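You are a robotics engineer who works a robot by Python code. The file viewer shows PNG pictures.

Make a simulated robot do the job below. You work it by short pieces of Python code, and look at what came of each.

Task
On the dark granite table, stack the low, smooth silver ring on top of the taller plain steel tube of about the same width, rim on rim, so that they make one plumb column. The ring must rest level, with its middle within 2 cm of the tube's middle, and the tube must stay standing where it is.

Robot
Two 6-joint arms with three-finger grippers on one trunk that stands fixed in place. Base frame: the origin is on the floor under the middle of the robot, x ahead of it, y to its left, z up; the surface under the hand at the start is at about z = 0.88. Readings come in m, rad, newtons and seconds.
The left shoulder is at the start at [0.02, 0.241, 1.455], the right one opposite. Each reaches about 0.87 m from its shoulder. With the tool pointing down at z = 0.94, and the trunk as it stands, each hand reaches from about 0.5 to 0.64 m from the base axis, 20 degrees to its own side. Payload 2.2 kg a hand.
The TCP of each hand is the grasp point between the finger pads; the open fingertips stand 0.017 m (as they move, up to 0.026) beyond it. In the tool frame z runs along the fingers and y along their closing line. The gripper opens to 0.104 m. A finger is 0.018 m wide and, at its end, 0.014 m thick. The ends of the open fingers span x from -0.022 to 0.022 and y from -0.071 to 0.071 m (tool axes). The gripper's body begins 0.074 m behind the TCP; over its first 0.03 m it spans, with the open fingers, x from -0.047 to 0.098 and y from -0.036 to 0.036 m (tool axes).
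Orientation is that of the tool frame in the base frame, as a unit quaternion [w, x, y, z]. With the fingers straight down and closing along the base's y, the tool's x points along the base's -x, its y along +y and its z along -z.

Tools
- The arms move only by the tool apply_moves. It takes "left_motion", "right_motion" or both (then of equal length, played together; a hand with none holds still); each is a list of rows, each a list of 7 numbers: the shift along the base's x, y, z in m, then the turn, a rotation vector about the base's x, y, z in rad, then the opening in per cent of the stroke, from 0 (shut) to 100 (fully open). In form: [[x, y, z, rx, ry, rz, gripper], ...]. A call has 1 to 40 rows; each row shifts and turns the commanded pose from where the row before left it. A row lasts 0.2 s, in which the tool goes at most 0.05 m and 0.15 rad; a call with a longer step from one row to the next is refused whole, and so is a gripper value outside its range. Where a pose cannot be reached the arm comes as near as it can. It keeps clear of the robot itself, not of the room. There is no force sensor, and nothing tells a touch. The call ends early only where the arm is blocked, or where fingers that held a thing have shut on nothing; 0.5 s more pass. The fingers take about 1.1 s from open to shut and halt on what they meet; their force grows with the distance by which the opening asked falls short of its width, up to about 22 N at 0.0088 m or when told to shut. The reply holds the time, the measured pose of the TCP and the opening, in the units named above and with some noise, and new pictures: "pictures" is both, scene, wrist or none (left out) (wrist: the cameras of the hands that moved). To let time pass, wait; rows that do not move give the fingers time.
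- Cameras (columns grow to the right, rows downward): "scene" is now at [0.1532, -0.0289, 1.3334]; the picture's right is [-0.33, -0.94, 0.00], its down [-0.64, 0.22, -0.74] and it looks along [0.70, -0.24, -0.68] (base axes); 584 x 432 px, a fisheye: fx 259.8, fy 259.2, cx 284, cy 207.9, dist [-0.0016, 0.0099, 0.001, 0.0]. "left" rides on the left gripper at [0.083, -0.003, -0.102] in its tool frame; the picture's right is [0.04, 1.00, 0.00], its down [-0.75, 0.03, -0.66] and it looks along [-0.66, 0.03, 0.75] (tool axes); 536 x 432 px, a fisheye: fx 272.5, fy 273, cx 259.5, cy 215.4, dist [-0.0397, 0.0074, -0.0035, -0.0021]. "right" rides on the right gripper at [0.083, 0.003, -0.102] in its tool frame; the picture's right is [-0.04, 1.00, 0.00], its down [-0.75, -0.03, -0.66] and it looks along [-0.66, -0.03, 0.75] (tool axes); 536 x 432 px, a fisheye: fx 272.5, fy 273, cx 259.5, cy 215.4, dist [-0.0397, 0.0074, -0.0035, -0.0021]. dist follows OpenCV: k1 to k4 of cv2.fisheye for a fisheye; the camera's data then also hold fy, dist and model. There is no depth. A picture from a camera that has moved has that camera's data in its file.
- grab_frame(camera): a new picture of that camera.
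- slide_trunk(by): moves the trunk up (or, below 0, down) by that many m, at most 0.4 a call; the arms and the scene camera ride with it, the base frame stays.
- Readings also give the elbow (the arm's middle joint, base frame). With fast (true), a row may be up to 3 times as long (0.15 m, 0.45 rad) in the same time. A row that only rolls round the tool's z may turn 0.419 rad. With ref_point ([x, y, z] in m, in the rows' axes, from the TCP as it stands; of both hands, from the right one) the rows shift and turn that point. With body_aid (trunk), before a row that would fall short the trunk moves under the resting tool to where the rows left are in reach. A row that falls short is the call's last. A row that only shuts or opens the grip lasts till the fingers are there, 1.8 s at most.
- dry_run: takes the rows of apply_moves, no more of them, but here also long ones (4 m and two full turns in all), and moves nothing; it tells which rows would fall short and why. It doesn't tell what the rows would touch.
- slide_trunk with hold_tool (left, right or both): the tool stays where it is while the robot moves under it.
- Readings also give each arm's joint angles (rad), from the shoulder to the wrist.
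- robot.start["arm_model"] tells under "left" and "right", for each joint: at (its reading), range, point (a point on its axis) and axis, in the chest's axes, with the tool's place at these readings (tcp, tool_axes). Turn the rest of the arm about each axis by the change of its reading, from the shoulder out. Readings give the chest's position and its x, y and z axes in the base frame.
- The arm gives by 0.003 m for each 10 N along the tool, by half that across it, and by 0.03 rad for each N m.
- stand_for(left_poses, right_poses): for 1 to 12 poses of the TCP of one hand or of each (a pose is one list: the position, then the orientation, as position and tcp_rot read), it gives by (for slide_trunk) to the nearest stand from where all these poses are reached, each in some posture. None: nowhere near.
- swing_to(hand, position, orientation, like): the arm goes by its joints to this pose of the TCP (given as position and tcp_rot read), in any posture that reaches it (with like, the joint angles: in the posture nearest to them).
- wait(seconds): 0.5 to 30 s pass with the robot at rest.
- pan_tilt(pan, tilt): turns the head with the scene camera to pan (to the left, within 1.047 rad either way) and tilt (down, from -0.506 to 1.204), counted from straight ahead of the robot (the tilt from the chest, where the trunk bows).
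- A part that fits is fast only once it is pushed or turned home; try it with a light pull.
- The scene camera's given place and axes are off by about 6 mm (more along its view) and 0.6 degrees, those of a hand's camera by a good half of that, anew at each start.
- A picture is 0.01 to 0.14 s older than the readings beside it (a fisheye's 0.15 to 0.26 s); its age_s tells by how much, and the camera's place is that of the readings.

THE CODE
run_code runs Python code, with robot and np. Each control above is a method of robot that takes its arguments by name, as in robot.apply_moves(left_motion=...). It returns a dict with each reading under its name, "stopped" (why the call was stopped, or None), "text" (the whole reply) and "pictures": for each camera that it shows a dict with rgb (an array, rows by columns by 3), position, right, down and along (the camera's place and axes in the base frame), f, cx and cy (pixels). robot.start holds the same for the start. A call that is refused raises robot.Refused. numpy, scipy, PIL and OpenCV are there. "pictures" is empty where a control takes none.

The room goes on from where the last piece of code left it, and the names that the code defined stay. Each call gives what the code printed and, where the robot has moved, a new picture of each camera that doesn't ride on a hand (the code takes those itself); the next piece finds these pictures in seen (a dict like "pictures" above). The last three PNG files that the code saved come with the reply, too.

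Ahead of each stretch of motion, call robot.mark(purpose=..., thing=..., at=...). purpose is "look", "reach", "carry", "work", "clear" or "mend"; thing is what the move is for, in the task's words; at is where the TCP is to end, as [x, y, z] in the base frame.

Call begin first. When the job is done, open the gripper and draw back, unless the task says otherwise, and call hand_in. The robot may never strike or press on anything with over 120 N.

Request:
begin()

```text
The code runs in /workdir/runs/start0.
time_s: 0.0
left_position: [0.501, 0.2415, 0.987]
left_tcp_rot: [0.0, -0.001, 1.0, 0.0]
left_gripper_width: 0.1041
left_joint angles: [0.414, 0.0, 0.0, 1.405, 0.0, -1.817, 0.0]
left_elbow: [0.1849, 0.2435, 1.1528]
right_position: [0.3565, -0.5178, 1.1672]
right_tcp_rot: [0.0, -0.001, 1.0, 0.0]
right_gripper_width: 0.1037
right_joint angles: [-0.124, 1.454, 0.0, 1.871, 1.422, -1.485, 0.298]
right_elbow: [0.046, -0.5824, 1.4131]
trunk travel left (down, up): [-0.647, 0.095]
chest position: [0.0007, 0.0003, 1.4541]
chest axes: [[1.0, 0.0004, -0.0022], [-0.0004, 1.0, 0.0002], [0.0022, -0.0002, 1.0]]
head pan, tilt: [-0.335, 0.744]
at 0 s; pictures: scene
```

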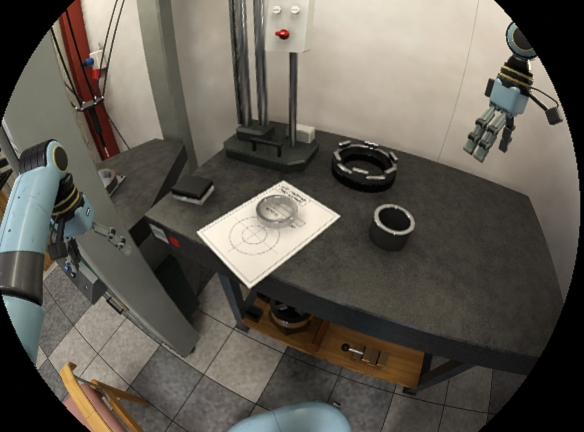

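```python
from PIL import Image
import cv2
print({k:v for k,v in robot.start.items() if k not in('pictures','text')})
P={}
for c in ['scene','left','right']:
    r=robot.grab_frame(camera=c)
    p=r['pictures'][c];P[c]=p
    print(c,{k:v for k,v in p.items() if k!='rgb'})
im=Image.fromarray(P['scene']['rgb'])
im.crop((180,120,440,300)).resize((1300,900),Image.LANCZOS).save('a.png')
Image.fromarray(P['right']['rgb']).resize((1072,864),Image.LANCZOS).save('b.png')
Image.fromarray(P['left']['rgb']).resize((1072,864),Image.LANCZOS).save('c.png')
```

```text
{'stopped': None, 'time_s': 0.0, 'left_position': [0.501, 0.2415, 0.987], 'left_tcp_rot': [0.0, -0.001, 1.0, 0.0], 'left_gripper_width': 0.1041, 'left_joint angles': [0.414, 0.0, 0.0, 1.405, 0.0, -1.817, 0.0], 'left_elbow': [0.1849, 0.2435, 1.1528], 'right_position': [0.3565, -0.5178, 1.1672], 'right_tcp_rot': [0.0, -0.001, 1.0, 0.0], 'right_gripper_width': 0.1037, 'right_joint angles': [-0.124, 1.454, 0.0, 1.871, 1.422, -1.485, 0.298], 'right_elbow': [0.046, -0.5824, 1.4131], 'trunk travel left (down, up)': [-0.647, 0.095], 'chest position': [0.0007, 0.0003, 1.4541], 'chest axes': [[1.0, 0.0004, -0.0022], [-0.0004, 1.0, 0.0002], [0.0022, -0.0002, 1.0]], 'head pan, tilt': [-0.335, 0.744], 'arm_model': {'left': {'at': [0.41382, -0.00035, 0.0, 1.40499, -0.00035, -1.81689, -0.00035], 'range': [[-1.15192, 2.96706], [-0.40143, 2.56563], [0.0, 0.0], [0.03491, 2.51327], [-2.86234, 2.86234], [-2.00713, 2.00713], [-3.00197, 3.00197]], 'point': [[0.0195, 0.1704, 0.0002], [0.0195, 0.2414, 0.0002], [0.061, 0.2414, -0.094], [0.1855, 0.2413, -0.3017], [0.2912, 0.2413, -0.3063], [0.5, 0.2413, -0.2533], [0.5002, 0.2413, -0.3083]], 'axis': [[0.0, -1.0, 0.0002], [0.9155, 0.0001, 0.4024], [0.0, 0.0, 0.0], [-0.0001, -1.0, 0.0004], [-0.9693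, 0.0, -0.2458], [0.0, -1.0, 0.0], [-0.0023, 0.0, 1.0]], 'slides': [False, False, False, False, False, False, False], 'tcp': [0.5005, 0.2413, -0.4655], 'tool_axes': [[-1.0, 0.0003, -0.0023], [0.0003, 1.0, 0.0], [0.0023, 0.0, -1.0]]}, 'right': {'at': [-0.12444, 1.45386, 0.0, 1.87029, 1.42244, -1.48458, 0.29793], 'range': [[-1.15192, 2.96706], [-0.40143, 2.56563], [0.0, 0.0], [0.03491, 2.51327], [-2.86234, 2.86234], [-2.00713, 2.00713], [-3.00197, 3.00197]], 'point': [[0.0195, -0.17, 0.0003], [0.0195, -0.241, 0.0003], [0.0181, -0.3432, -0.0116], [0.0448, -0.5818, -0.0432], [0.1498, -0.581, -0.0562], [0.355, -0.5178, -0.0743], [0.3551, -0.5178, -0.1293]], 'axis': [[0.0, -1.0, 0.0002], [-0.9923, 0.0, 0.1239], [0.0, 0.0, 0.0], [0.123, -0.1165, 0.9855], [0.9524, 0.2931, -0.0842], [0.2941, -0.9558, 0.0002], [0.0018, 0.0004, -1.0]], 'slides': [False, False, False, False, False, False, False], 'tcp': [0.3554, -0.5178, -0.2865], 'tool_axes': [[-1.0, -0.0006, -0.0018], [-0.0006, 1.0, 0.0004], [0.0018, 0.0004, -1.0]]}}}
scene {'position': array([ 0.1532, -0.0289,  1.3334]), 'right': array([-0.3278, -0.9447,  0.    ]), 'down': array([-0.6394,  0.2219, -0.7361]), 'along': array([ 0.6954, -0.2413, -0.6769]), 'f': 259.8, 'cx': 284.0, 'cy': 207.9, 'fy': 259.2, 'dist': array([-0.0016,  0.0099,  0.001 ,  0.    ]), 'model': 'fisheye', 'age_s': 0.232}
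left {'position': array([0.4167, 0.2377, 1.0899]), 'right': array([-0.0398,  0.9992,  0.001 ]), 'down': array([0.7548, 0.0294, 0.6553]), 'along': array([ 0.6547,  0.0269, -0.7554]), 'f': 272.5, 'cx': 259.5, 'cy': 215.4, 'fy': 273.0, 'dist': array([-0.0397,  0.0074, -0.0035, -0.0021]), 'model': 'fisheye', 'age_s': 0.173}
right {'position': array([ 0.2721, -0.5157,  1.2681]), 'right': array([ 3.990e-02,  9.992e-01, -6.000e-04]), 'down': array([ 0.7547, -0.0297,  0.6555]), 'along': array([ 0.6549, -0.0266, -0.7552]), 'f': 272.5, 'cx': 259.5, 'cy': 215.4, 'fy': 273.0, 'dist': array([-0.0397,  0.0074, -0.0035, -0.0021]), 'model': 'fisheye', 'age_s': 0.205}
at 0 s; pictures: a.png, b.png, c.png
```

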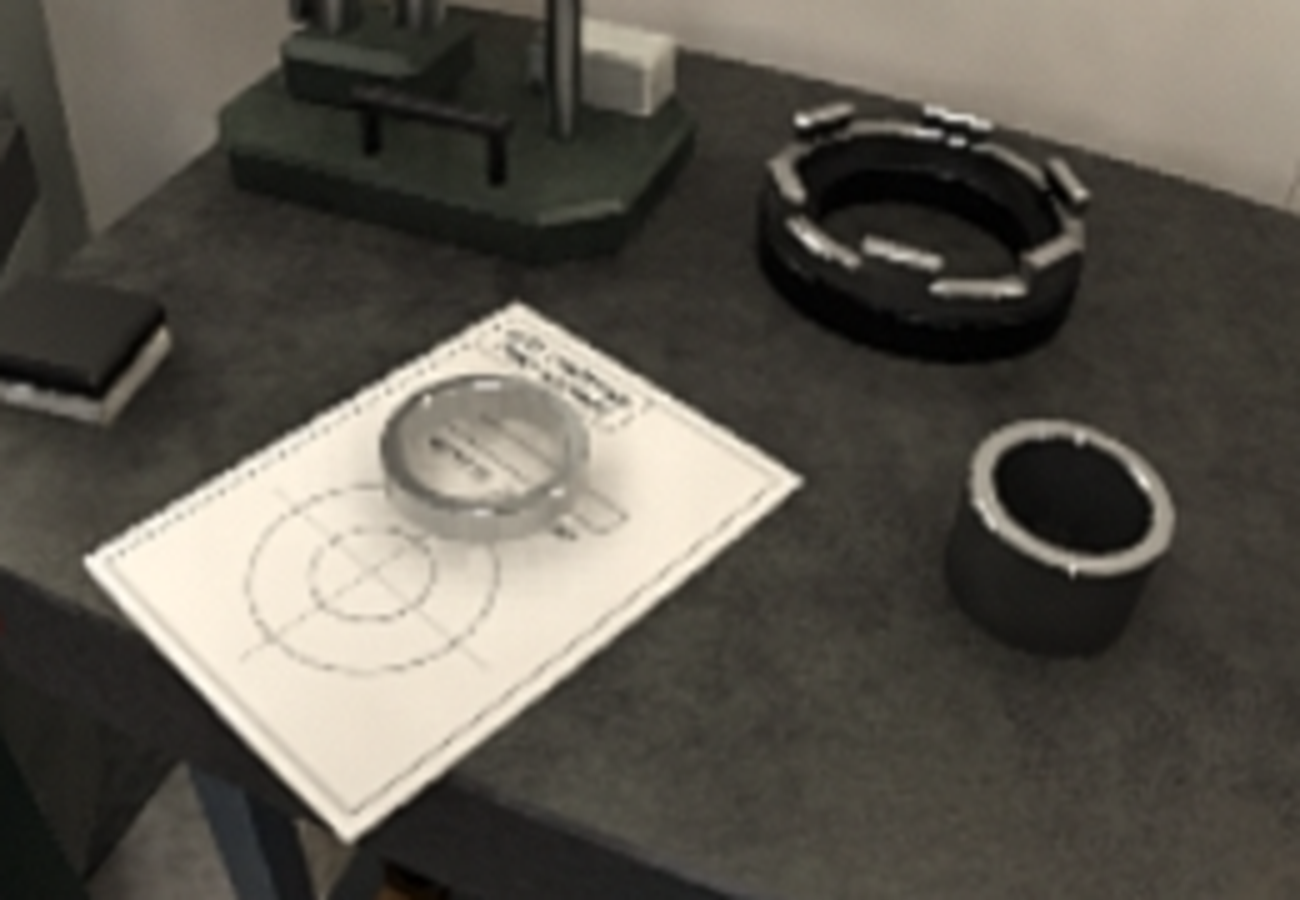

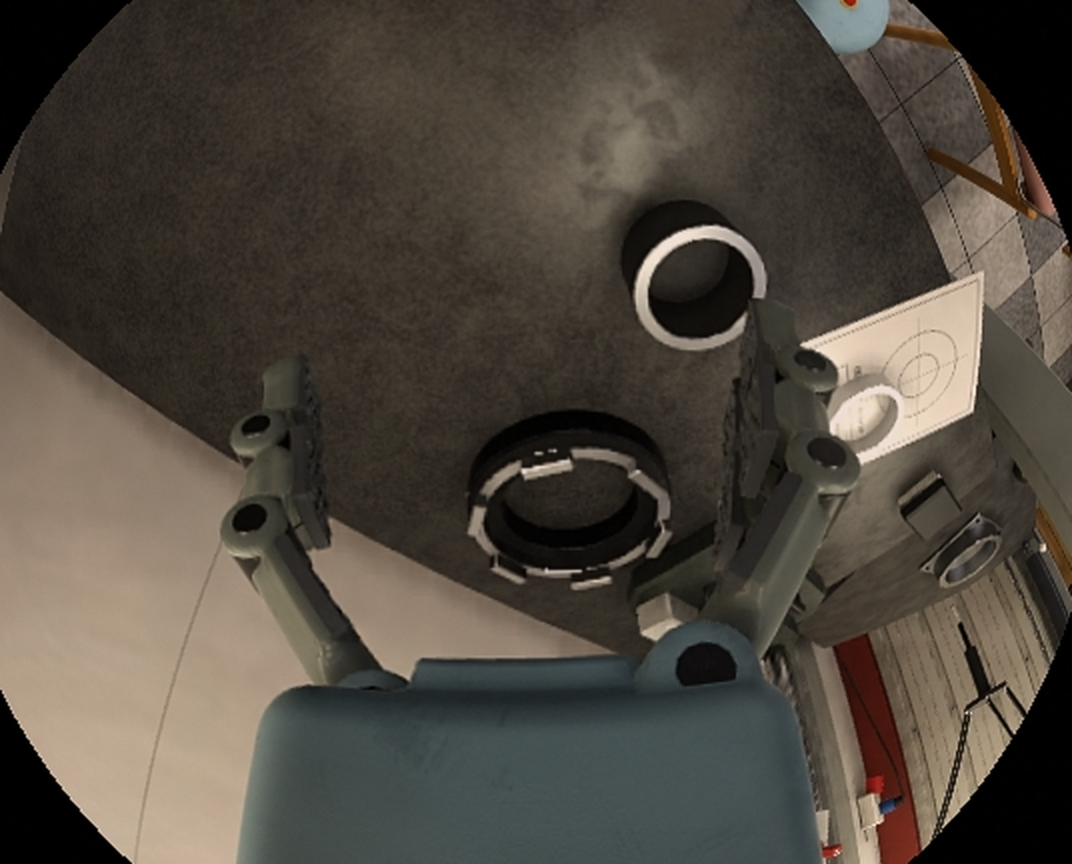

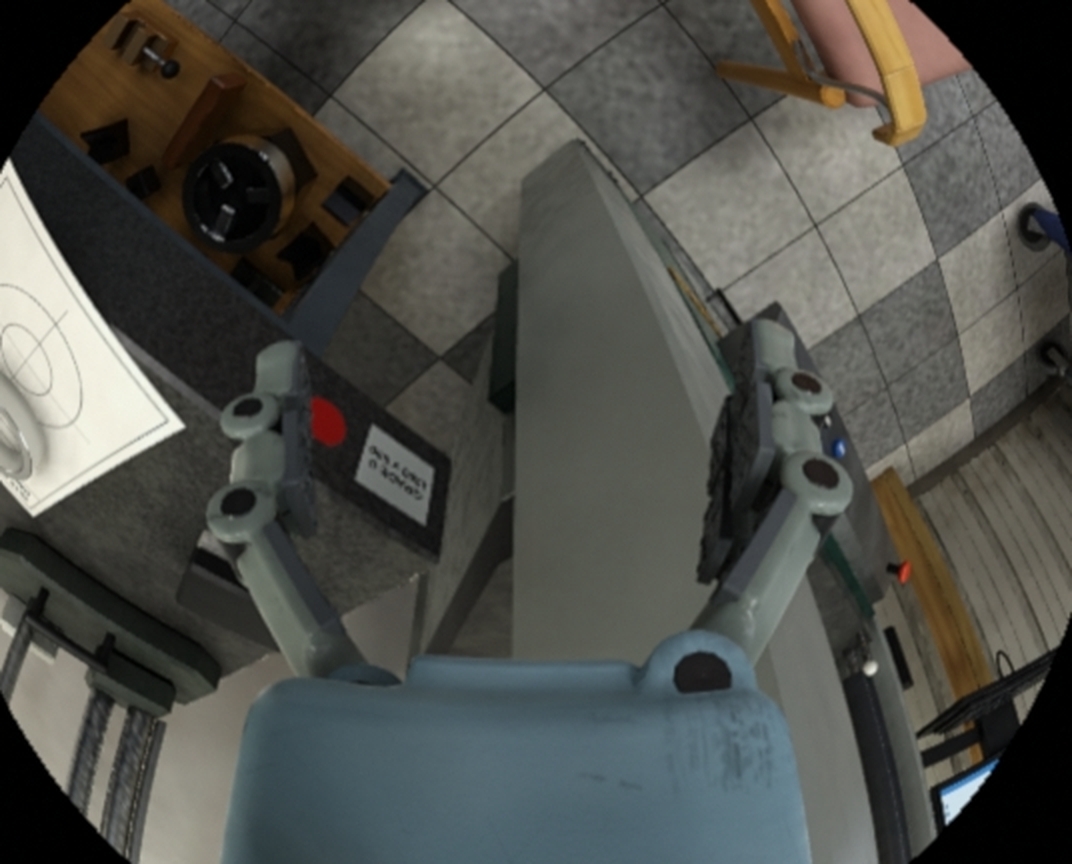

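```python
from scipy.optimize import least_squares
from PIL import ImageDraw
def ray(p,u,v):
    x=(u-p['cx'])/p['f'];y=(v-p['cy'])/p['fy'];rd=np.hypot(x,y);k=p['dist'];th=rd
    for i in range(30):
        f=th*(1+k[0]*th**2+k[1]*th**4+k[2]*th**6+k[3]*th**8)-rd
        th-=f/(1+3*k[0]*th**2+5*k[1]*th**4+7*k[2]*th**6+9*k[3]*th**8)
    s=np.sin(th)/max(rd,1e-9)
    d=x*s*np.array(p['right'])+y*s*np.array(p['down'])+np.cos(th)*np.array(p['along'])
    return d/np.linalg.norm(d)
def proj(p,X):
    X=np.atleast_2d(X)-p['position']
    x=X@p['right'];y=X@p['down'];z=X@p['along'];r=np.hypot(x,y);th=np.arctan2(r,z);k=p['dist']
    td=th*(1+k[0]*th**2+k[1]*th**4+k[2]*th**6+k[3]*th**8)
    return np.stack([p['cx']+p['f']*td*x/r,p['cy']+p['fy']*td*y/r],1)
def onz(p,u,v,z):
    d=ray(p,u,v);return p['position']+d*(z-p['position'][2])/d[2]
def tri(obs):
    A=np.zeros((3,3));b=np.zeros(3)
    for p,u,v in obs:
        d=ray(p,u,v);M=np.eye(3)-np.outer(d,d);A+=M;b+=M@p['position']
    X=np.linalg.solve(A,b)
    return X,[np.round(proj(p,X)[0]-[u,v],1) for p,u,v in obs]
def crop(p,box,s,name,curves=[]):
    im=Image.fromarray(p['rgb']).crop(box).resize(((box[2]-box[0])*s,(box[3]-box[1])*s),Image.BICUBIC)
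    d=ImageDraw.Draw(im)
    for X,col in curves:
        uv=(proj(p,X)+0.5-np.array(box[:2]))*s
        for a in uv: d.ellipse([a[0]-1,a[1]-1,a[0]+1,a[1]+1],fill=col)
    im.save(name)
def circ(c,r,z,n=72):
    a=np.linspace(0,2*np.pi,n,endpoint=False);return np.stack([c[0]+r*np.cos(a),c[1]+r*np.sin(a),np.full(n,z)],1)
S=P['scene'];R=P['right'];L=P['left']
sc=lambda x,y:(S,180+x/5-.5,120+y/5-.5)
h=lambda p,x,y:(p,x/2-.5,y/2-.5)
print(tri([sc(347,842),h(R,983,272),h(L,9,160)]))
print(tri([sc(85,561),h(R,975,412),h(L,185,427)]))
print(tri([sc(518,302),h(L,34,516)]))
crop(S,(245,180,310,240),14,'a.png');crop(S,(360,195,425,255),14,'b.png');crop(R,(300,90,470,240),7,'c.png')
```

```text
(array([ 0.41720309, -0.04554425,  0.87585561]), [array([-0.4,  2.2]), array([-0.5,  1.3]), array([-1.5,  1.2])])
(array([0.60375747, 0.04263349, 0.87894362]), [array([-1.2,  1.8]), array([-0.7,  1.4]), array([-2.2,  0.1])])
(array([ 0.73526249, -0.22900823,  0.87540832]), [array([0.3, 1.1]), array([-0. ,  1.7])])
at 0 s; pictures: a.png, b.png, c.png
```

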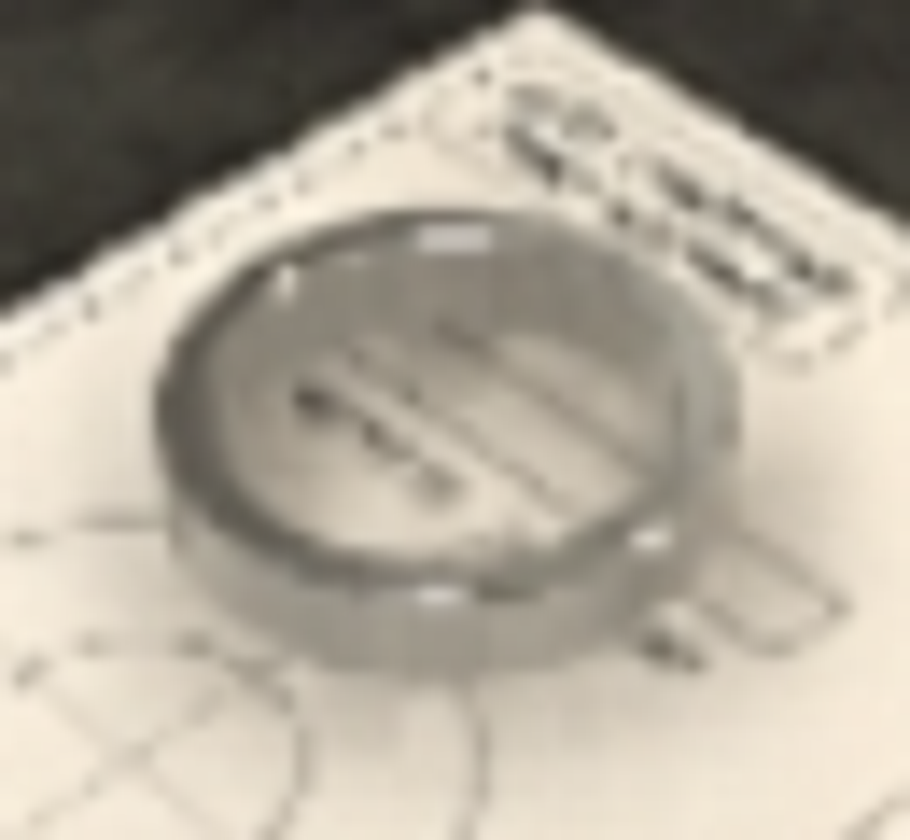

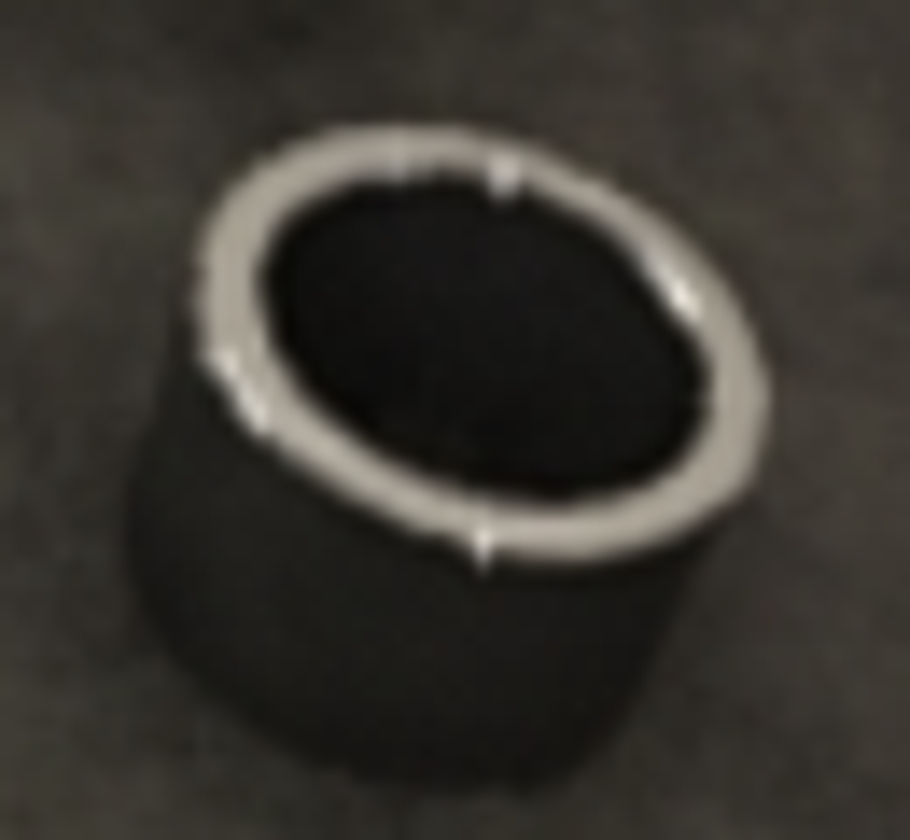

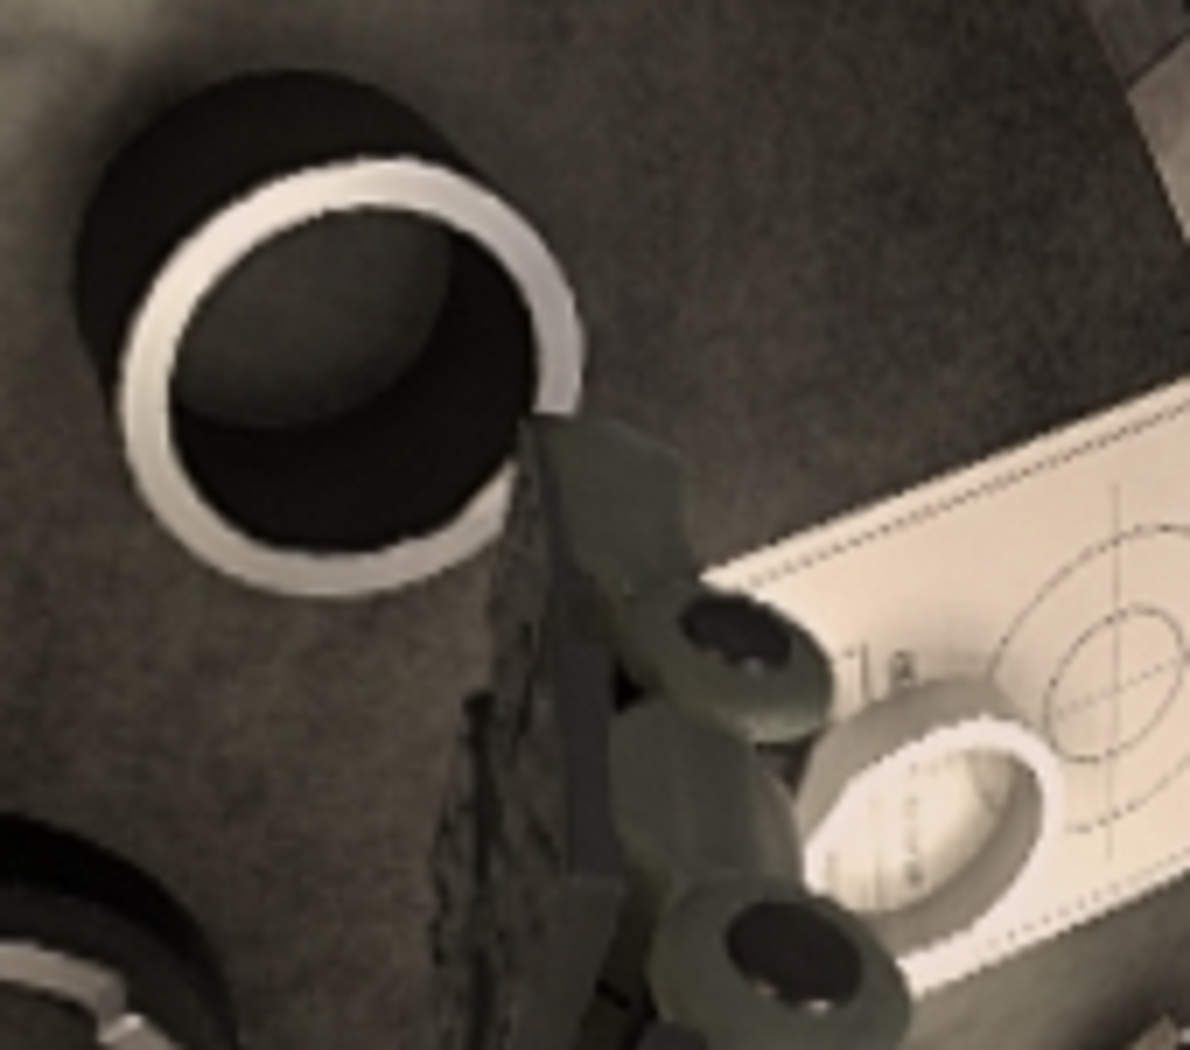

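```python
def pts(box,s,l): return [(box[0]+x/s-.5,box[1]+y/s-.5) for x,y in l]
def cres(p,uvs,c,r,z):
    C=proj(p,circ(c,r,z,1440));o=[]
    for u in uvs:
        X=onz(p,u[0],u[1],z)
        o.append(np.min(np.linalg.norm(C-u,axis=1))*np.sign(np.hypot(X[0]-c[0],X[1]-c[1])-r))
    return o
tS_o=pts((360,195),14,[(197,290),(235,190),(310,140),(420,125),(530,150),(640,210),(725,290),(770,400),(745,490),(660,545),(570,562),(430,530),(320,475)])
tS_i=pts((360,195),14,[(260,280),(310,200),(430,175),(560,205),(705,380),(680,460),(560,502),(430,475),(320,405)])
tS_b=pts((360,195),14,[(128,530),(160,640),(250,725),(370,785),(480,800),(570,780)])
tR_o=pts((300,90),7,[(118,410),(150,300),(250,195),(380,157),(490,190),(560,270),(585,350),(450,563),(330,598),(220,570),(145,495)])
tR_i=pts((300,90),7,[(170,400),(200,312),(280,232),(375,207),(470,235),(525,305),(538,370),(450,520),(335,552),(240,525),(188,468)])
tR_b=pts((300,90),7,[(75,280),(110,185),(190,105),(290,70),(380,90)])
def ft(q):
    c=q[:2];ro,ri,zt,zb=q[2:]
    return cres(S,tS_o,c,ro,zt)+cres(S,tS_i,c,ri,zt)+cres(S,tS_b,c,ro,zb)+cres(R,tR_o,c,ro,zt)+cres(R,tR_i,c,ri,zt)+cres(R,tR_b,c,ro,zb)
s=least_squares(ft,[.43,-.38,.048,.04,.94,.877],diff_step=1e-4);print(s.x,np.round(s.fun,1));T=s.x
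rS_o=pts((245,180),14,[(153,410),(190,320),(290,240),(440,205),(580,232),(690,305),(742,420),(700,510),(580,585),(440,605),(300,575),(195,500)])
rS_i=pts((245,180),14,[(210,400),(250,490),(340,550),(450,568),(560,550),(650,490),(683,410)])
rS_b=pts((245,180),14,[(175,555),(240,625),(340,670),(440,682),(560,665)])
rR_o=pts((300,90),7,[(845,795),(910,742),(985,717),(1040,740),(1065,800),(1045,865),(1000,925)])
rR_i=pts((300,90),7,[(980,745),(1025,765),(1043,810),(1020,875),(960,935)])
rR_b=pts((300,90),7,[(840,725),(900,690),(960,675)])
def fr(q):
    c=q[:2];ro,ri,zt,zb=q[2:]
    return cres(S,rS_o,c,ro,zt)+cres(S,rS_i,c,ri,zt)+cres(S,rS_b,c,ro,zb)+cres(R,rR_o,c,ro,zt)+cres(R,rR_i,c,ri,zt)+cres(R,rR_b,c,ro,zb)
s=least_squares(fr,[.58,-.16,.048,.04,.90,.877],diff_step=1e-4);print(s.x,np.round(s.fun,1));G=s.x
cv=lambda q:[(circ(q[:2],q[2],q[4]),'red'),(circ(q[:2],q[3],q[4]),'yellow'),(circ(q[:2],q[2],q[5]),'cyan')]
crop(S,(245,180,425,255),7,'a.png',cv(T)+cv(G));crop(R,(300,90,470,240),7,'b.png',cv(T)+cv(G));crop(L,(0,160,100,270),8,'c.png',cv(G))
```

```text
[ 0.43558207 -0.39530749  0.04960328  0.03895515  0.94034863  0.88468379] [ 1.8  2.3  2.3  1.9  1.2  0.3 -0.3 -1.3 -2.1 -2.3 -1.7 -1.4 -0.4  2.1
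  2.4  1.4  0.8 -1.5 -2.6 -2.3 -1.5 -0.2  1.2  0.8 -0.2 -0.5 -0.8 -1.
  0.4  0.1  0.8  1.4  0.8 -0.4 -0.4 -2.  -1.4 -1.2 -0.6  0.7  0.6  1.4
  1.7  1.2  0.  -0.5 -1.5 -1.9 -1.2 -0.3  0.1 -0.3  0.3  1.4  0.7]
[ 0.59996172 -0.16637795  0.05199221  0.04185074  0.9012156   0.88104852] [ 0.7  0.8  1.1  1.1  0.2 -0.7 -1.  -1.2 -1.2 -1.2 -1.2 -0.7  0.8 -0.4
 -0.6 -0.8 -0.8 -1.1 -1.   0.2 -0.7 -1.3 -1.6 -1.8  0.5  1.2  2.   1.
  0.1 -0.7 -1.   2.   1.5  0.7 -0.5 -1.   1.1  1.3  2.1]
at 0 s; pictures: a.png, b.png, c.png
```

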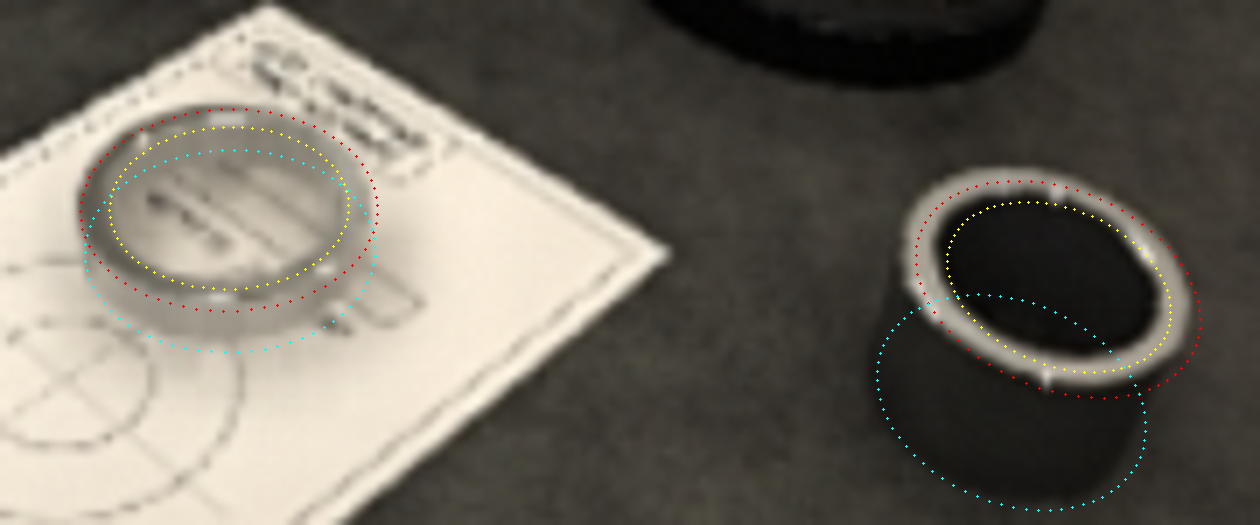

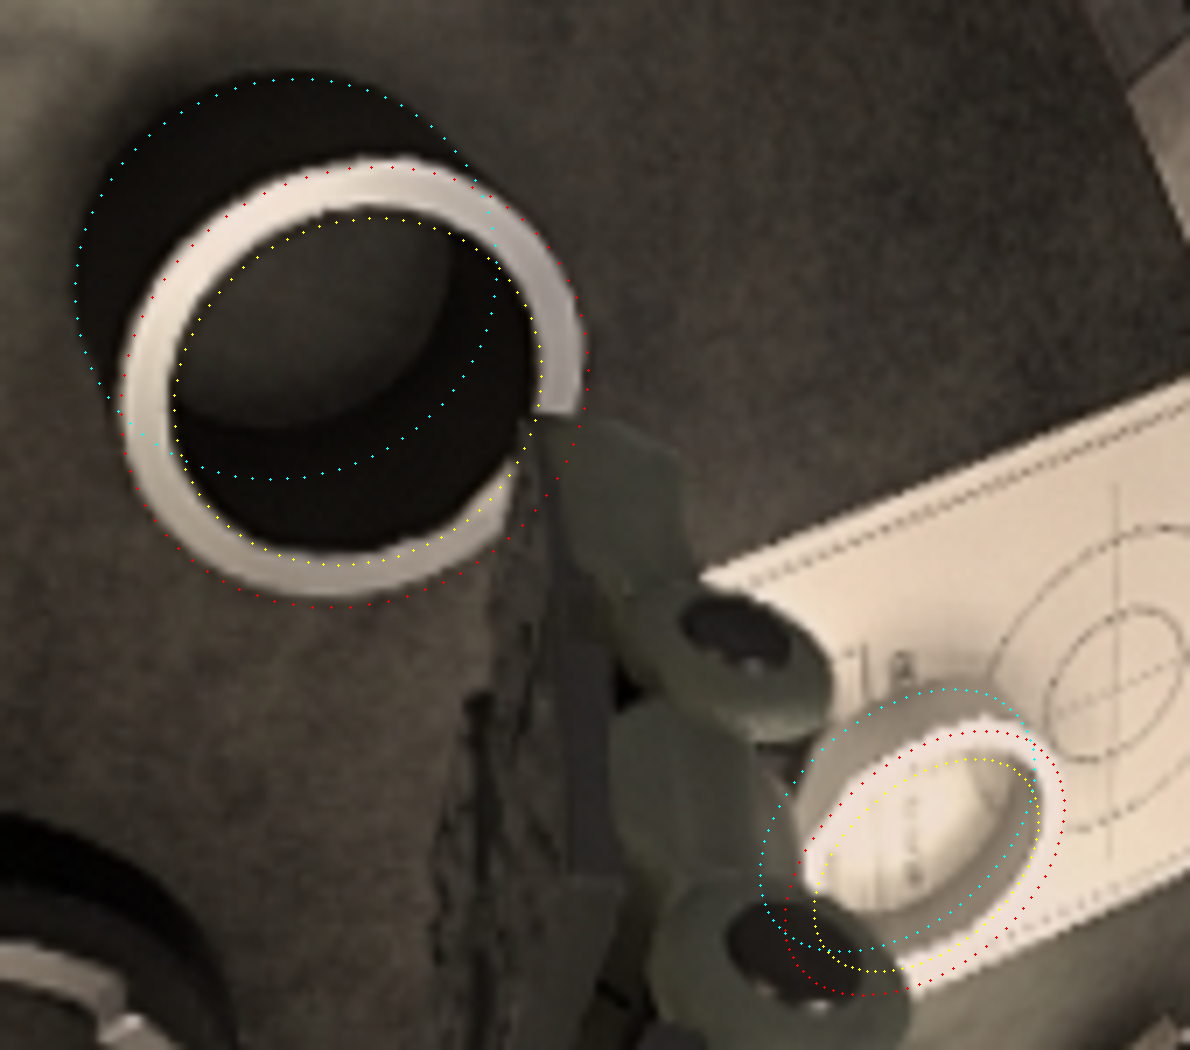

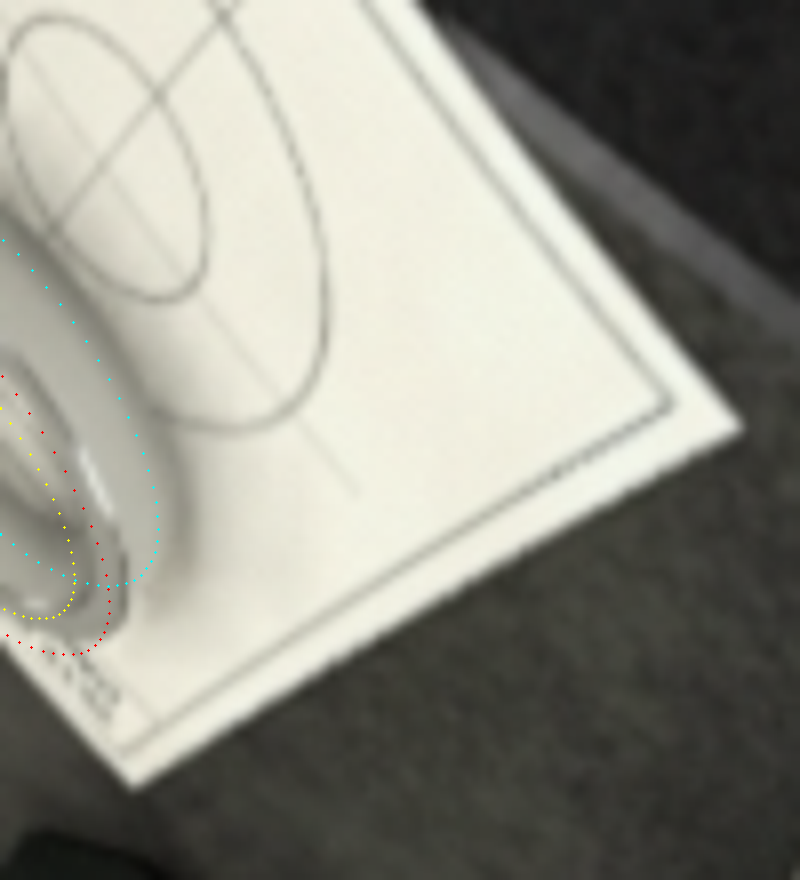

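```python
from scipy.spatial.transform import Rotation as Ro
def q2R(q): return Ro.from_quat([q[1],q[2],q[3],q[0]])
def R2q(r): x=r.as_quat();return [float(x[3]),float(x[0]),float(x[1]),float(x[2])]
R0=q2R([0,0,1,0])
print('big ring',onz(S,364,160,.93),'press base',onz(S,290,168,.88))
st=robot.start
for yaw in [0,-20,-40,20]:
    Rz=Ro.from_euler('z',yaw,degrees=True);q=R2q(Rz*R0);off=Rz.apply([0,-.043,0])
    g=np.array([.6,-.166,.906])+off;t=np.array([.436,-.395,.968])+off
    poses=[list(map(float,x))+q for x in [g,g+[0,0,.1],t+[0,0,.04],t,t+[0,0,.1]]]
    print(yaw,g,t,robot.stand_for(right_poses=poses)['text'])
    rows=[list(g+[0,0,.07]-st['right_position'])+[0,0,np.radians(yaw),40],[0,0,-.07,0,0,0,40],[0,0,.1,0,0,0,40],list(t+[0,0,.04]-g-[0,0,.1])+[0,0,0,40],[0,0,-.04,0,0,0,40],[0,0,.1,0,0,0,40]]
    print(robot.dry_run(right_motion=[list(map(float,r)) for r in rows])['text'])
```

```text
big ring [ 0.69142429 -0.47271677  0.93      ] press base [ 0.78737598 -0.26881857  0.88      ]
0 [ 0.6   -0.209  0.906] [ 0.436 -0.438  0.968] by: -0.1
right hand would fall short: row 1, 2, 3, 4, 5, 6 (row 1: joint 5 at its end (1 is at the shoulder); short by 0.317 m and 0.017 rad; another posture of the arm reaches the last pose; with body_aid the robot looks for a place from which the rows are in reach)
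-20 [ 0.58529313 -0.20640678  0.906     ] [ 0.42129313 -0.43540678  0.968     ] by: -0.1
right hand would fall short: row 1 (row 1: joint 5 at its end (1 is at the shoulder); short by 0.313 m and 0.244 rad; another posture of the arm reaches the last pose; with body_aid the robot looks for a place from which the rows are in reach)
-40 [ 0.57236013 -0.19893991  0.906     ] [ 0.40836013 -0.42793991  0.968     ] by: -0.1
right hand would fall short: row 1 (row 1: joint 5 at its end (1 is at the shoulder); short by 0.312 m and 0.506 rad; another posture of the arm reaches the last pose; with body_aid the robot looks for a place from which the rows are in reach)
20 [ 0.61470687 -0.20640678  0.906     ] [ 0.45070687 -0.43540678  0.968     ] by: None
right hand would fall short: row 1, 2 (row 1: joint 5 at its end (1 is at the shoulder); short by 0.335 m and 0.262 rad; another posture of the arm reaches the last pose; with body_aid the robot looks for a place from which the rows are in reach)
at 0 s; pictures: scene
```

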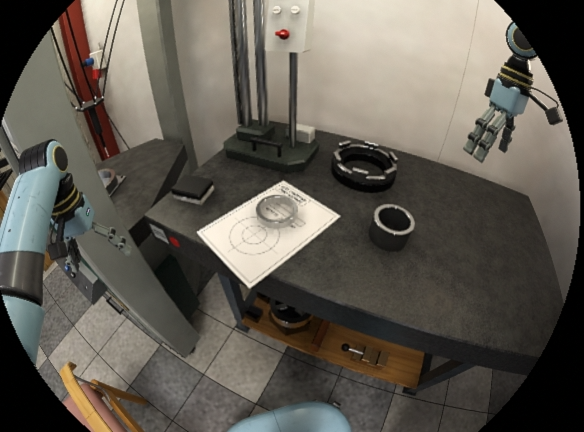

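```python
AM=robot.start['arm_model']['right'];CH=np.array(st['chest position']);CA=np.array(st['chest axes']).T
lo=np.array([r[0] for r in AM['range']]);hi=np.array([r[1] for r in AM['range']])
def fk(q,dz=0,full=False):
    Rm=np.eye(3);t=np.zeros(3);ps=[]
    for i in range(7):
        a=np.array(AM['axis'][i]);p=np.array(AM['point'][i]);ps.append(CH+[0,0,dz]+CA@(Rm@p+t))
        Ri=Ro.from_rotvec(a*(q[i]-AM['at'][i])).as_matrix()
        t=t+Rm@(p-Ri@p);Rm=Rm@Ri
    X=CH+[0,0,dz]+CA@(Rm@np.array(AM['tcp'])+t);Rt=CA@Rm@np.array(AM['tool_axes']).T
    return (X,Rt,np.array(ps)) if full else (X,Rt)
idx=[0,1,3,4,5,6]
def ik(X,Rt,q0,dz=0,lim=True):
    def f(v):
        q=np.zeros(7);q[idx]=v;x,r=fk(q,dz);return np.r_[x-X,0.2*Ro.from_matrix(r@Rt.T).as_rotvec()]
    v0=np.array(q0)[idx]
    s=least_squares(f,np.clip(v0,lo[idx]+1e-3,hi[idx]-1e-3),bounds=(lo[idx],hi[idx])) if lim else least_squares(f,v0)
    q=np.zeros(7);q[idx]=s.x;return q,np.linalg.norm(s.fun)
q0=np.array(st['right_joint angles']);print(fk(q0))
np.set_printoptions(precision=4,suppress=True,linewidth=150)
rng=np.random.default_rng(0)
def allik(X,Rt,dz):
    out=[]
    for k in range(25):
        q,e=ik(X,Rt,rng.uniform(lo,hi),dz)
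        if e<1e-3 and not any(np.abs(q-o).max()<.05 for o in out): out.append(q)
    return out
for dz in [0,-.05,-.1,-.15,-.2]:
    print('dz',dz)
    for X in [[.6,-.209,.98],[.6,-.209,.906],[.436,-.438,.968],[.436,-.438,1.07]]:
        print(X,[np.round(q,2) for q in allik(np.array(X),R0.as_matrix(),dz)])
print('table corner',onz(S,146,216,.878),onz(L,438/2,562/2,.878),'pillar foot',onz(S,190,356,0),onz(L,580/2,140/2,0),onz(L,523/2,180/2,0))
```

```text
(array([ 0.35572573, -0.51721113,  1.16693188]), array([[-1.00000287e+00, -1.68430977e-03, -1.49610406e-04],
       [-1.68458968e-03,  9.99998942e-01,  7.82966742e-06],
       [ 1.49918489e-04,  8.28172344e-06, -1.00000413e+00]]))
dz 0
[0.6, -0.209, 0.98] [array([ 0.79, -0.05,  0.  ,  0.74, -0.04, -1.53,  0.04])]
[0.6, -0.209, 0.906] []
[0.436, -0.438, 0.968] [array([ 0.24,  0.5 ,  0.  ,  1.45,  0.49, -1.69, -0.06])]
[0.436, -0.438, 1.07] [array([ 0.29,  0.61,  0.  ,  1.66,  0.62, -1.93,  0.05]), array([-1.07,  2.53,  0.  ,  1.66,  2.43, -0.43,  0.12])]
dz -0.05
[0.6, -0.209, 0.98] [array([ 0.78, -0.06,  0.  ,  0.92, -0.04, -1.7 ,  0.03])]
[0.6, -0.209, 0.906] [array([ 0.82, -0.05,  0.  ,  0.62, -0.04, -1.43,  0.04])]
[0.436, -0.438, 0.968] [array([ 0.25,  0.55,  0.  ,  1.56,  0.55, -1.81, -0.  ])]
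[0.436, -0.438, 1.07] [array([-0.92,  2.49,  0.  ,  1.72, -0.81,  0.53, -2.96]), array([-0.92,  2.49,  0.  ,  1.72,  2.33, -0.53,  0.19])]
dz -0.1
[0.6, -0.209, 0.98] [array([ 0.8 , -0.06,  0.  ,  1.04, -0.04, -1.84,  0.03])]
[0.6, -0.209, 0.906] [array([ 0.78, -0.05,  0.  ,  0.85, -0.04, -1.62,  0.04])]
[0.436, -0.438, 0.968] [array([ 0.29,  0.61,  0.  ,  1.65,  0.62, -1.93,  0.05]), array([-1.08,  2.54,  0.  ,  1.65,  2.43, -0.42,  0.12])]
[0.436, -0.438, 1.07] [array([-0.77,  2.45,  0.  ,  1.77, -0.85,  0.65, -2.93]), array([-0.77,  2.45,  0.  ,  1.77,  2.3 , -0.65,  0.21])]
dz -0.15
[0.6, -0.209, 0.98] [array([ 0.84, -0.06,  0.  ,  1.12, -0.04, -1.96,  0.03])]
[0.6, -0.209, 0.906] [array([ 0.79, -0.06,  0.  ,  0.99, -0.04, -1.78,  0.03])]
[0.436, -0.438, 0.968] [array([-0.93,  2.49,  0.  ,  1.72, -0.81,  0.53, -2.96]), array([-0.93,  2.49,  0.  ,  1.72,  2.34, -0.53,  0.18])]
[0.436, -0.438, 1.07] [array([-0.64,  2.43,  0.  ,  1.79,  2.3 , -0.77,  0.21]), array([-0.64,  2.43,  0.  ,  1.79, -0.84,  0.77, -2.94])]
dz -0.2
[0.6, -0.209, 0.98] []
[0.6, -0.209, 0.906] [array([ 0.82, -0.06,  0.  ,  1.09, -0.04, -1.91,  0.03])]
[0.436, -0.438, 0.968] [array([-0.78,  2.45,  0.  ,  1.77,  2.3 , -0.65,  0.21]), array([-0.78,  2.45,  0.  ,  1.77, -0.84,  0.65, -2.93])]
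[0.436, -0.438, 1.07] [array([-0.52,  2.44,  0.  ,  1.79,  2.33, -0.89,  0.18]), array([-0.52,  2.44,  0.  ,  1.79, -0.81,  0.89, -2.96])]
table corner [0.7146 0.1795 0.878 ] [0.7195 0.1952 0.878 ] pillar foot [0.6107 0.3271 0.    ] [0.6029 0.3661 0.    ] [0.696 0.258 0.   ]
at 0 s; pictures: none, as the robot has not moved
```

```python
def Ryaw(y): return Ro.from_euler('z',y,degrees=True)*R0
def mkrows(Xs,Rs,gs,X0,Rr0):
    rows=[];xp=np.array(X0);rp=Rr0
    for x,r,g in zip(Xs,Rs,gs):
        rows.append([float(a) for a in np.r_[x-xp,(r*rp.inv()).as_rotvec(),g]]);xp=np.array(x);rp=r
    return rows
def bez(Ps,s):
    Ps=[np.array(p,float) for p in Ps]
    while len(Ps)>1: Ps=[a*(1-s)+b*s for a,b in zip(Ps[:-1],Ps[1:])]
    return Ps[0]
ease=lambda n:[(1-np.cos(np.pi*k/n))/2 for k in range(1,n+1)]
yaw=-50
off=Ro.from_euler('z',yaw,degrees=True).apply([0,-.043,0]);H=np.array([.6,-.166,.965])+off
X0=np.array(st['right_position']);Rs0=q2R(st['right_tcp_rot'])
ss=ease(17)
Xs=[bez([X0,[.47,-.47,1.07],[.56,-.25,1.04],H],s) for s in ss];Rs=[Ryaw(yaw*s) for s in ss];gs=[100-55*s for s in ss]
q=q0
for x,r in zip(Xs+[H-[0,0,.06]],Rs+[Rs[-1]]):
    q,e=ik(x,r.as_matrix(),q,0,False);print(x,np.round(q,2),round(e,4))
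rows=mkrows(Xs,Rs,gs,X0,Rs0)
print(max(np.linalg.norm(r[:3]) for r in rows))
print(robot.dry_run(right_motion=rows+[[0,0,-.063,0,0,0,45],[0,0,.1,0,0,0,45],[-.13,-.24,0,0,0,.6,45],[0,0,-.04,0,0,0,45],[0,0,.1,0,0,0,45]])['text'])
```

```text
[ 0.3594 -0.5165  1.1647] [-0.05  1.36  0.    1.86  1.36 -1.57  0.29] 0.0
[ 0.3679 -0.5124  1.1576] [ 0.04  1.23  0.    1.84  1.25 -1.7   0.28] 0.0
[ 0.3816 -0.5043  1.1464] [ 0.13  1.08  0.    1.8   1.12 -1.81  0.28] 0.0
[ 0.3996 -0.491   1.1323] [ 0.22  0.93  0.    1.76  0.97 -1.9   0.28] 0.0
[ 0.4209 -0.4716  1.1163] [ 0.29  0.78  0.    1.71  0.81 -1.96  0.28] 0.0
[ 0.4442 -0.4455  1.0995] [ 0.35  0.63  0.    1.65  0.65 -1.99  0.3 ] 0.0
[ 0.468  -0.4137  1.0825] [ 0.41  0.49  0.    1.59  0.5  -2.    0.33] 0.0
[ 0.491  -0.3777  1.0659] [ 0.46  0.36  0.    1.52  0.35 -1.98  0.38] 0.0
[ 0.5117 -0.3401  1.0498] [ 0.5   0.24  0.    1.44  0.23 -1.94  0.44] 0.0
[ 0.5294 -0.3037  1.0343] [ 0.53  0.14  0.    1.35  0.13 -1.88  0.52] 0.0
[ 0.5433 -0.2711  1.0194] [ 0.57  0.07  0.    1.26  0.06 -1.82  0.61] 0.0
[ 0.5535 -0.244   1.0053] [ 0.59  0.01  0.    1.17  0.01 -1.76  0.7 ] 0.0
[ 0.5602 -0.2233  0.9923] [ 0.61 -0.03  0.    1.1  -0.03 -1.71  0.77] 0.0
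[ 0.5641 -0.2089  0.9811] [ 0.63 -0.06  0.    1.03 -0.05 -1.66  0.84] 0.0
[ 0.5661 -0.1999  0.9724] [ 0.64 -0.07  0.    0.99 -0.06 -1.63  0.88] 0.0
[ 0.5669 -0.1951  0.9669] [ 0.64 -0.08  0.    0.96 -0.07 -1.6   0.91] 0.0
[ 0.5671 -0.1936  0.965 ] [ 0.65 -0.08  0.    0.95 -0.07 -1.6   0.92] 0.0
[ 0.5671 -0.1936  0.905 ] [ 0.7  -0.08  0.    0.66 -0.06 -1.36  0.93] 0.0
0.0458702503432547
every row is in reach
at 0 s; pictures: scene
```

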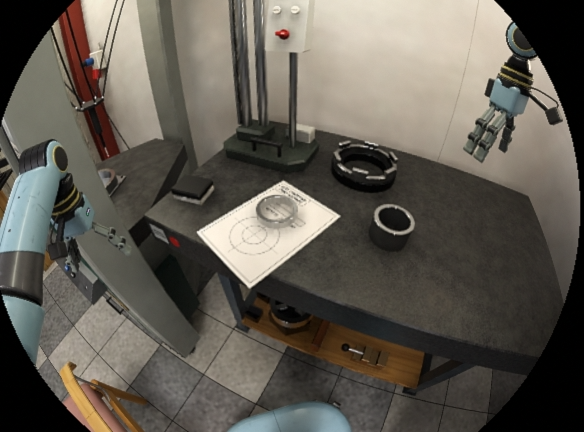

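```python
Xs=[bez([X0,[.475,-.47,1.055],[.565,-.25,1.03],H],s) for s in ss]
rows=mkrows(Xs,Rs,gs,X0,Rs0)
d=robot.dry_run(right_motion=rows)['text'];print(d)
assert 'every row' in d
robot.mark(purpose='reach',thing='low smooth silver ring',at=[float(H[0]),float(H[1]),0.906])
r=robot.apply_moves(right_motion=rows);print(r['text'])
cmdX=H.copy();cmdR=Rs[-1]
r1=robot.grab_frame(camera='right');R1=r1['pictures']['right'];print(r1['text'])
crop(R1,(0,0,536,432),2,'a.png',cv(G)+cv(T))
```

```text
every row is in reach
time_s: 3.9
left_position: [0.5014, 0.2415, 0.9866]
left_tcp_rot: [0.0, -0.001, 1.0, 0.0]
left_gripper_width: 0.1041
left_joint angles: [0.414, 0.0, 0.0, 1.403, 0.0, -1.815, 0.0]
left_elbow: [0.1849, 0.2435, 1.1528]
right_position: [0.5683, -0.1934, 0.9651]
right_tcp_rot: [-0.001, 0.423, 0.906, -0.001]
right_gripper_width: 0.0475
right_joint angles: [0.648, -0.086, 0.0, 0.948, -0.068, -1.597, 0.925]
right_elbow: [0.2528, -0.211, 1.1992]
right joints allow a turn about the tool's z of: [2.094, -3.84]
trunk travel left (down, up): [-0.647, 0.095]
chest position: [0.0009, 0.0005, 1.4541]
chest axes: [[1.0, 0.0, -0.0023], [0.0, 1.0, 0.0], [0.0023, 0.0, 1.0]]
head pan, tilt: [-0.335, 0.744]
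taken
at 4 s; pictures: scene, a.png
```

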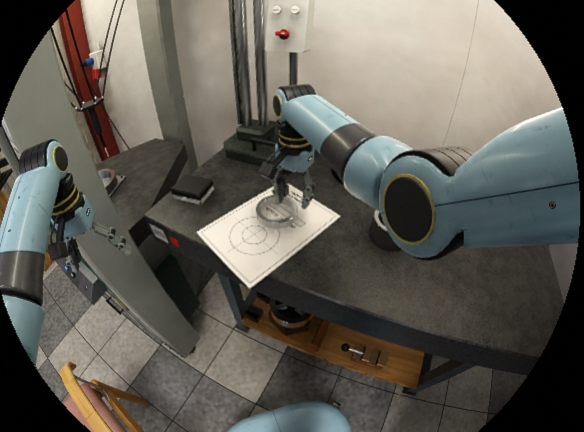

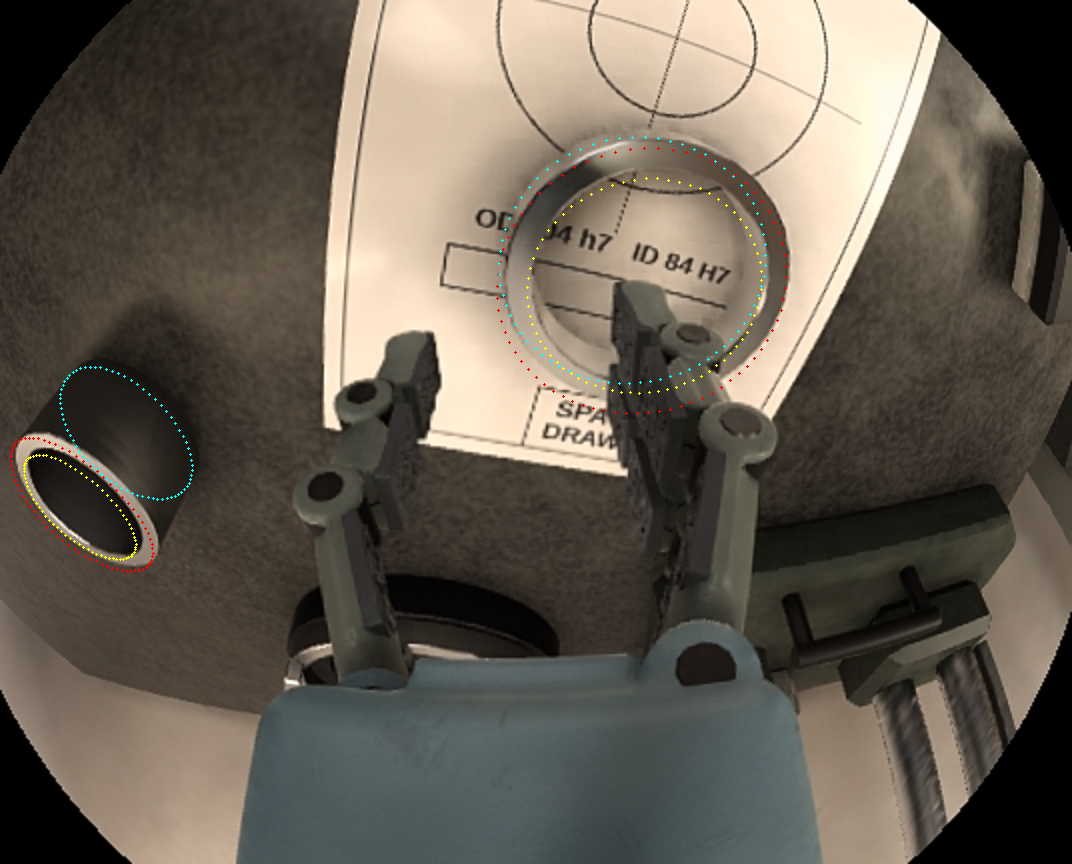

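```python
rd1=r
S1=seen['scene']
def avg(cam,n=6):
    ps=[robot.grab_frame(camera=cam)['pictures'][cam] for i in range(n)]
    p=dict(ps[0]);p['rgb']=np.mean([a['rgb'] for a in ps],0).round().astype(np.uint8)
    for k in ['position','right','down','along']: p[k]=np.mean([a[k] for a in ps],0)
    print(np.std([a['position'] for a in ps],0))
    return p
R1=avg('right');S1=avg('scene')
print(R1['position'])
crop(R1,(240,50,410,220),6,'a.png');crop(R1,(0,170,120,300),8,'b.png');crop(S1,(190,160,350,295),8,'c.png')
```

```text
[0. 0. 0.]
[0. 0. 0.]
[ 0.5152 -0.1287  1.0663]
at 4 s; pictures: a.png, b.png, c.png
```

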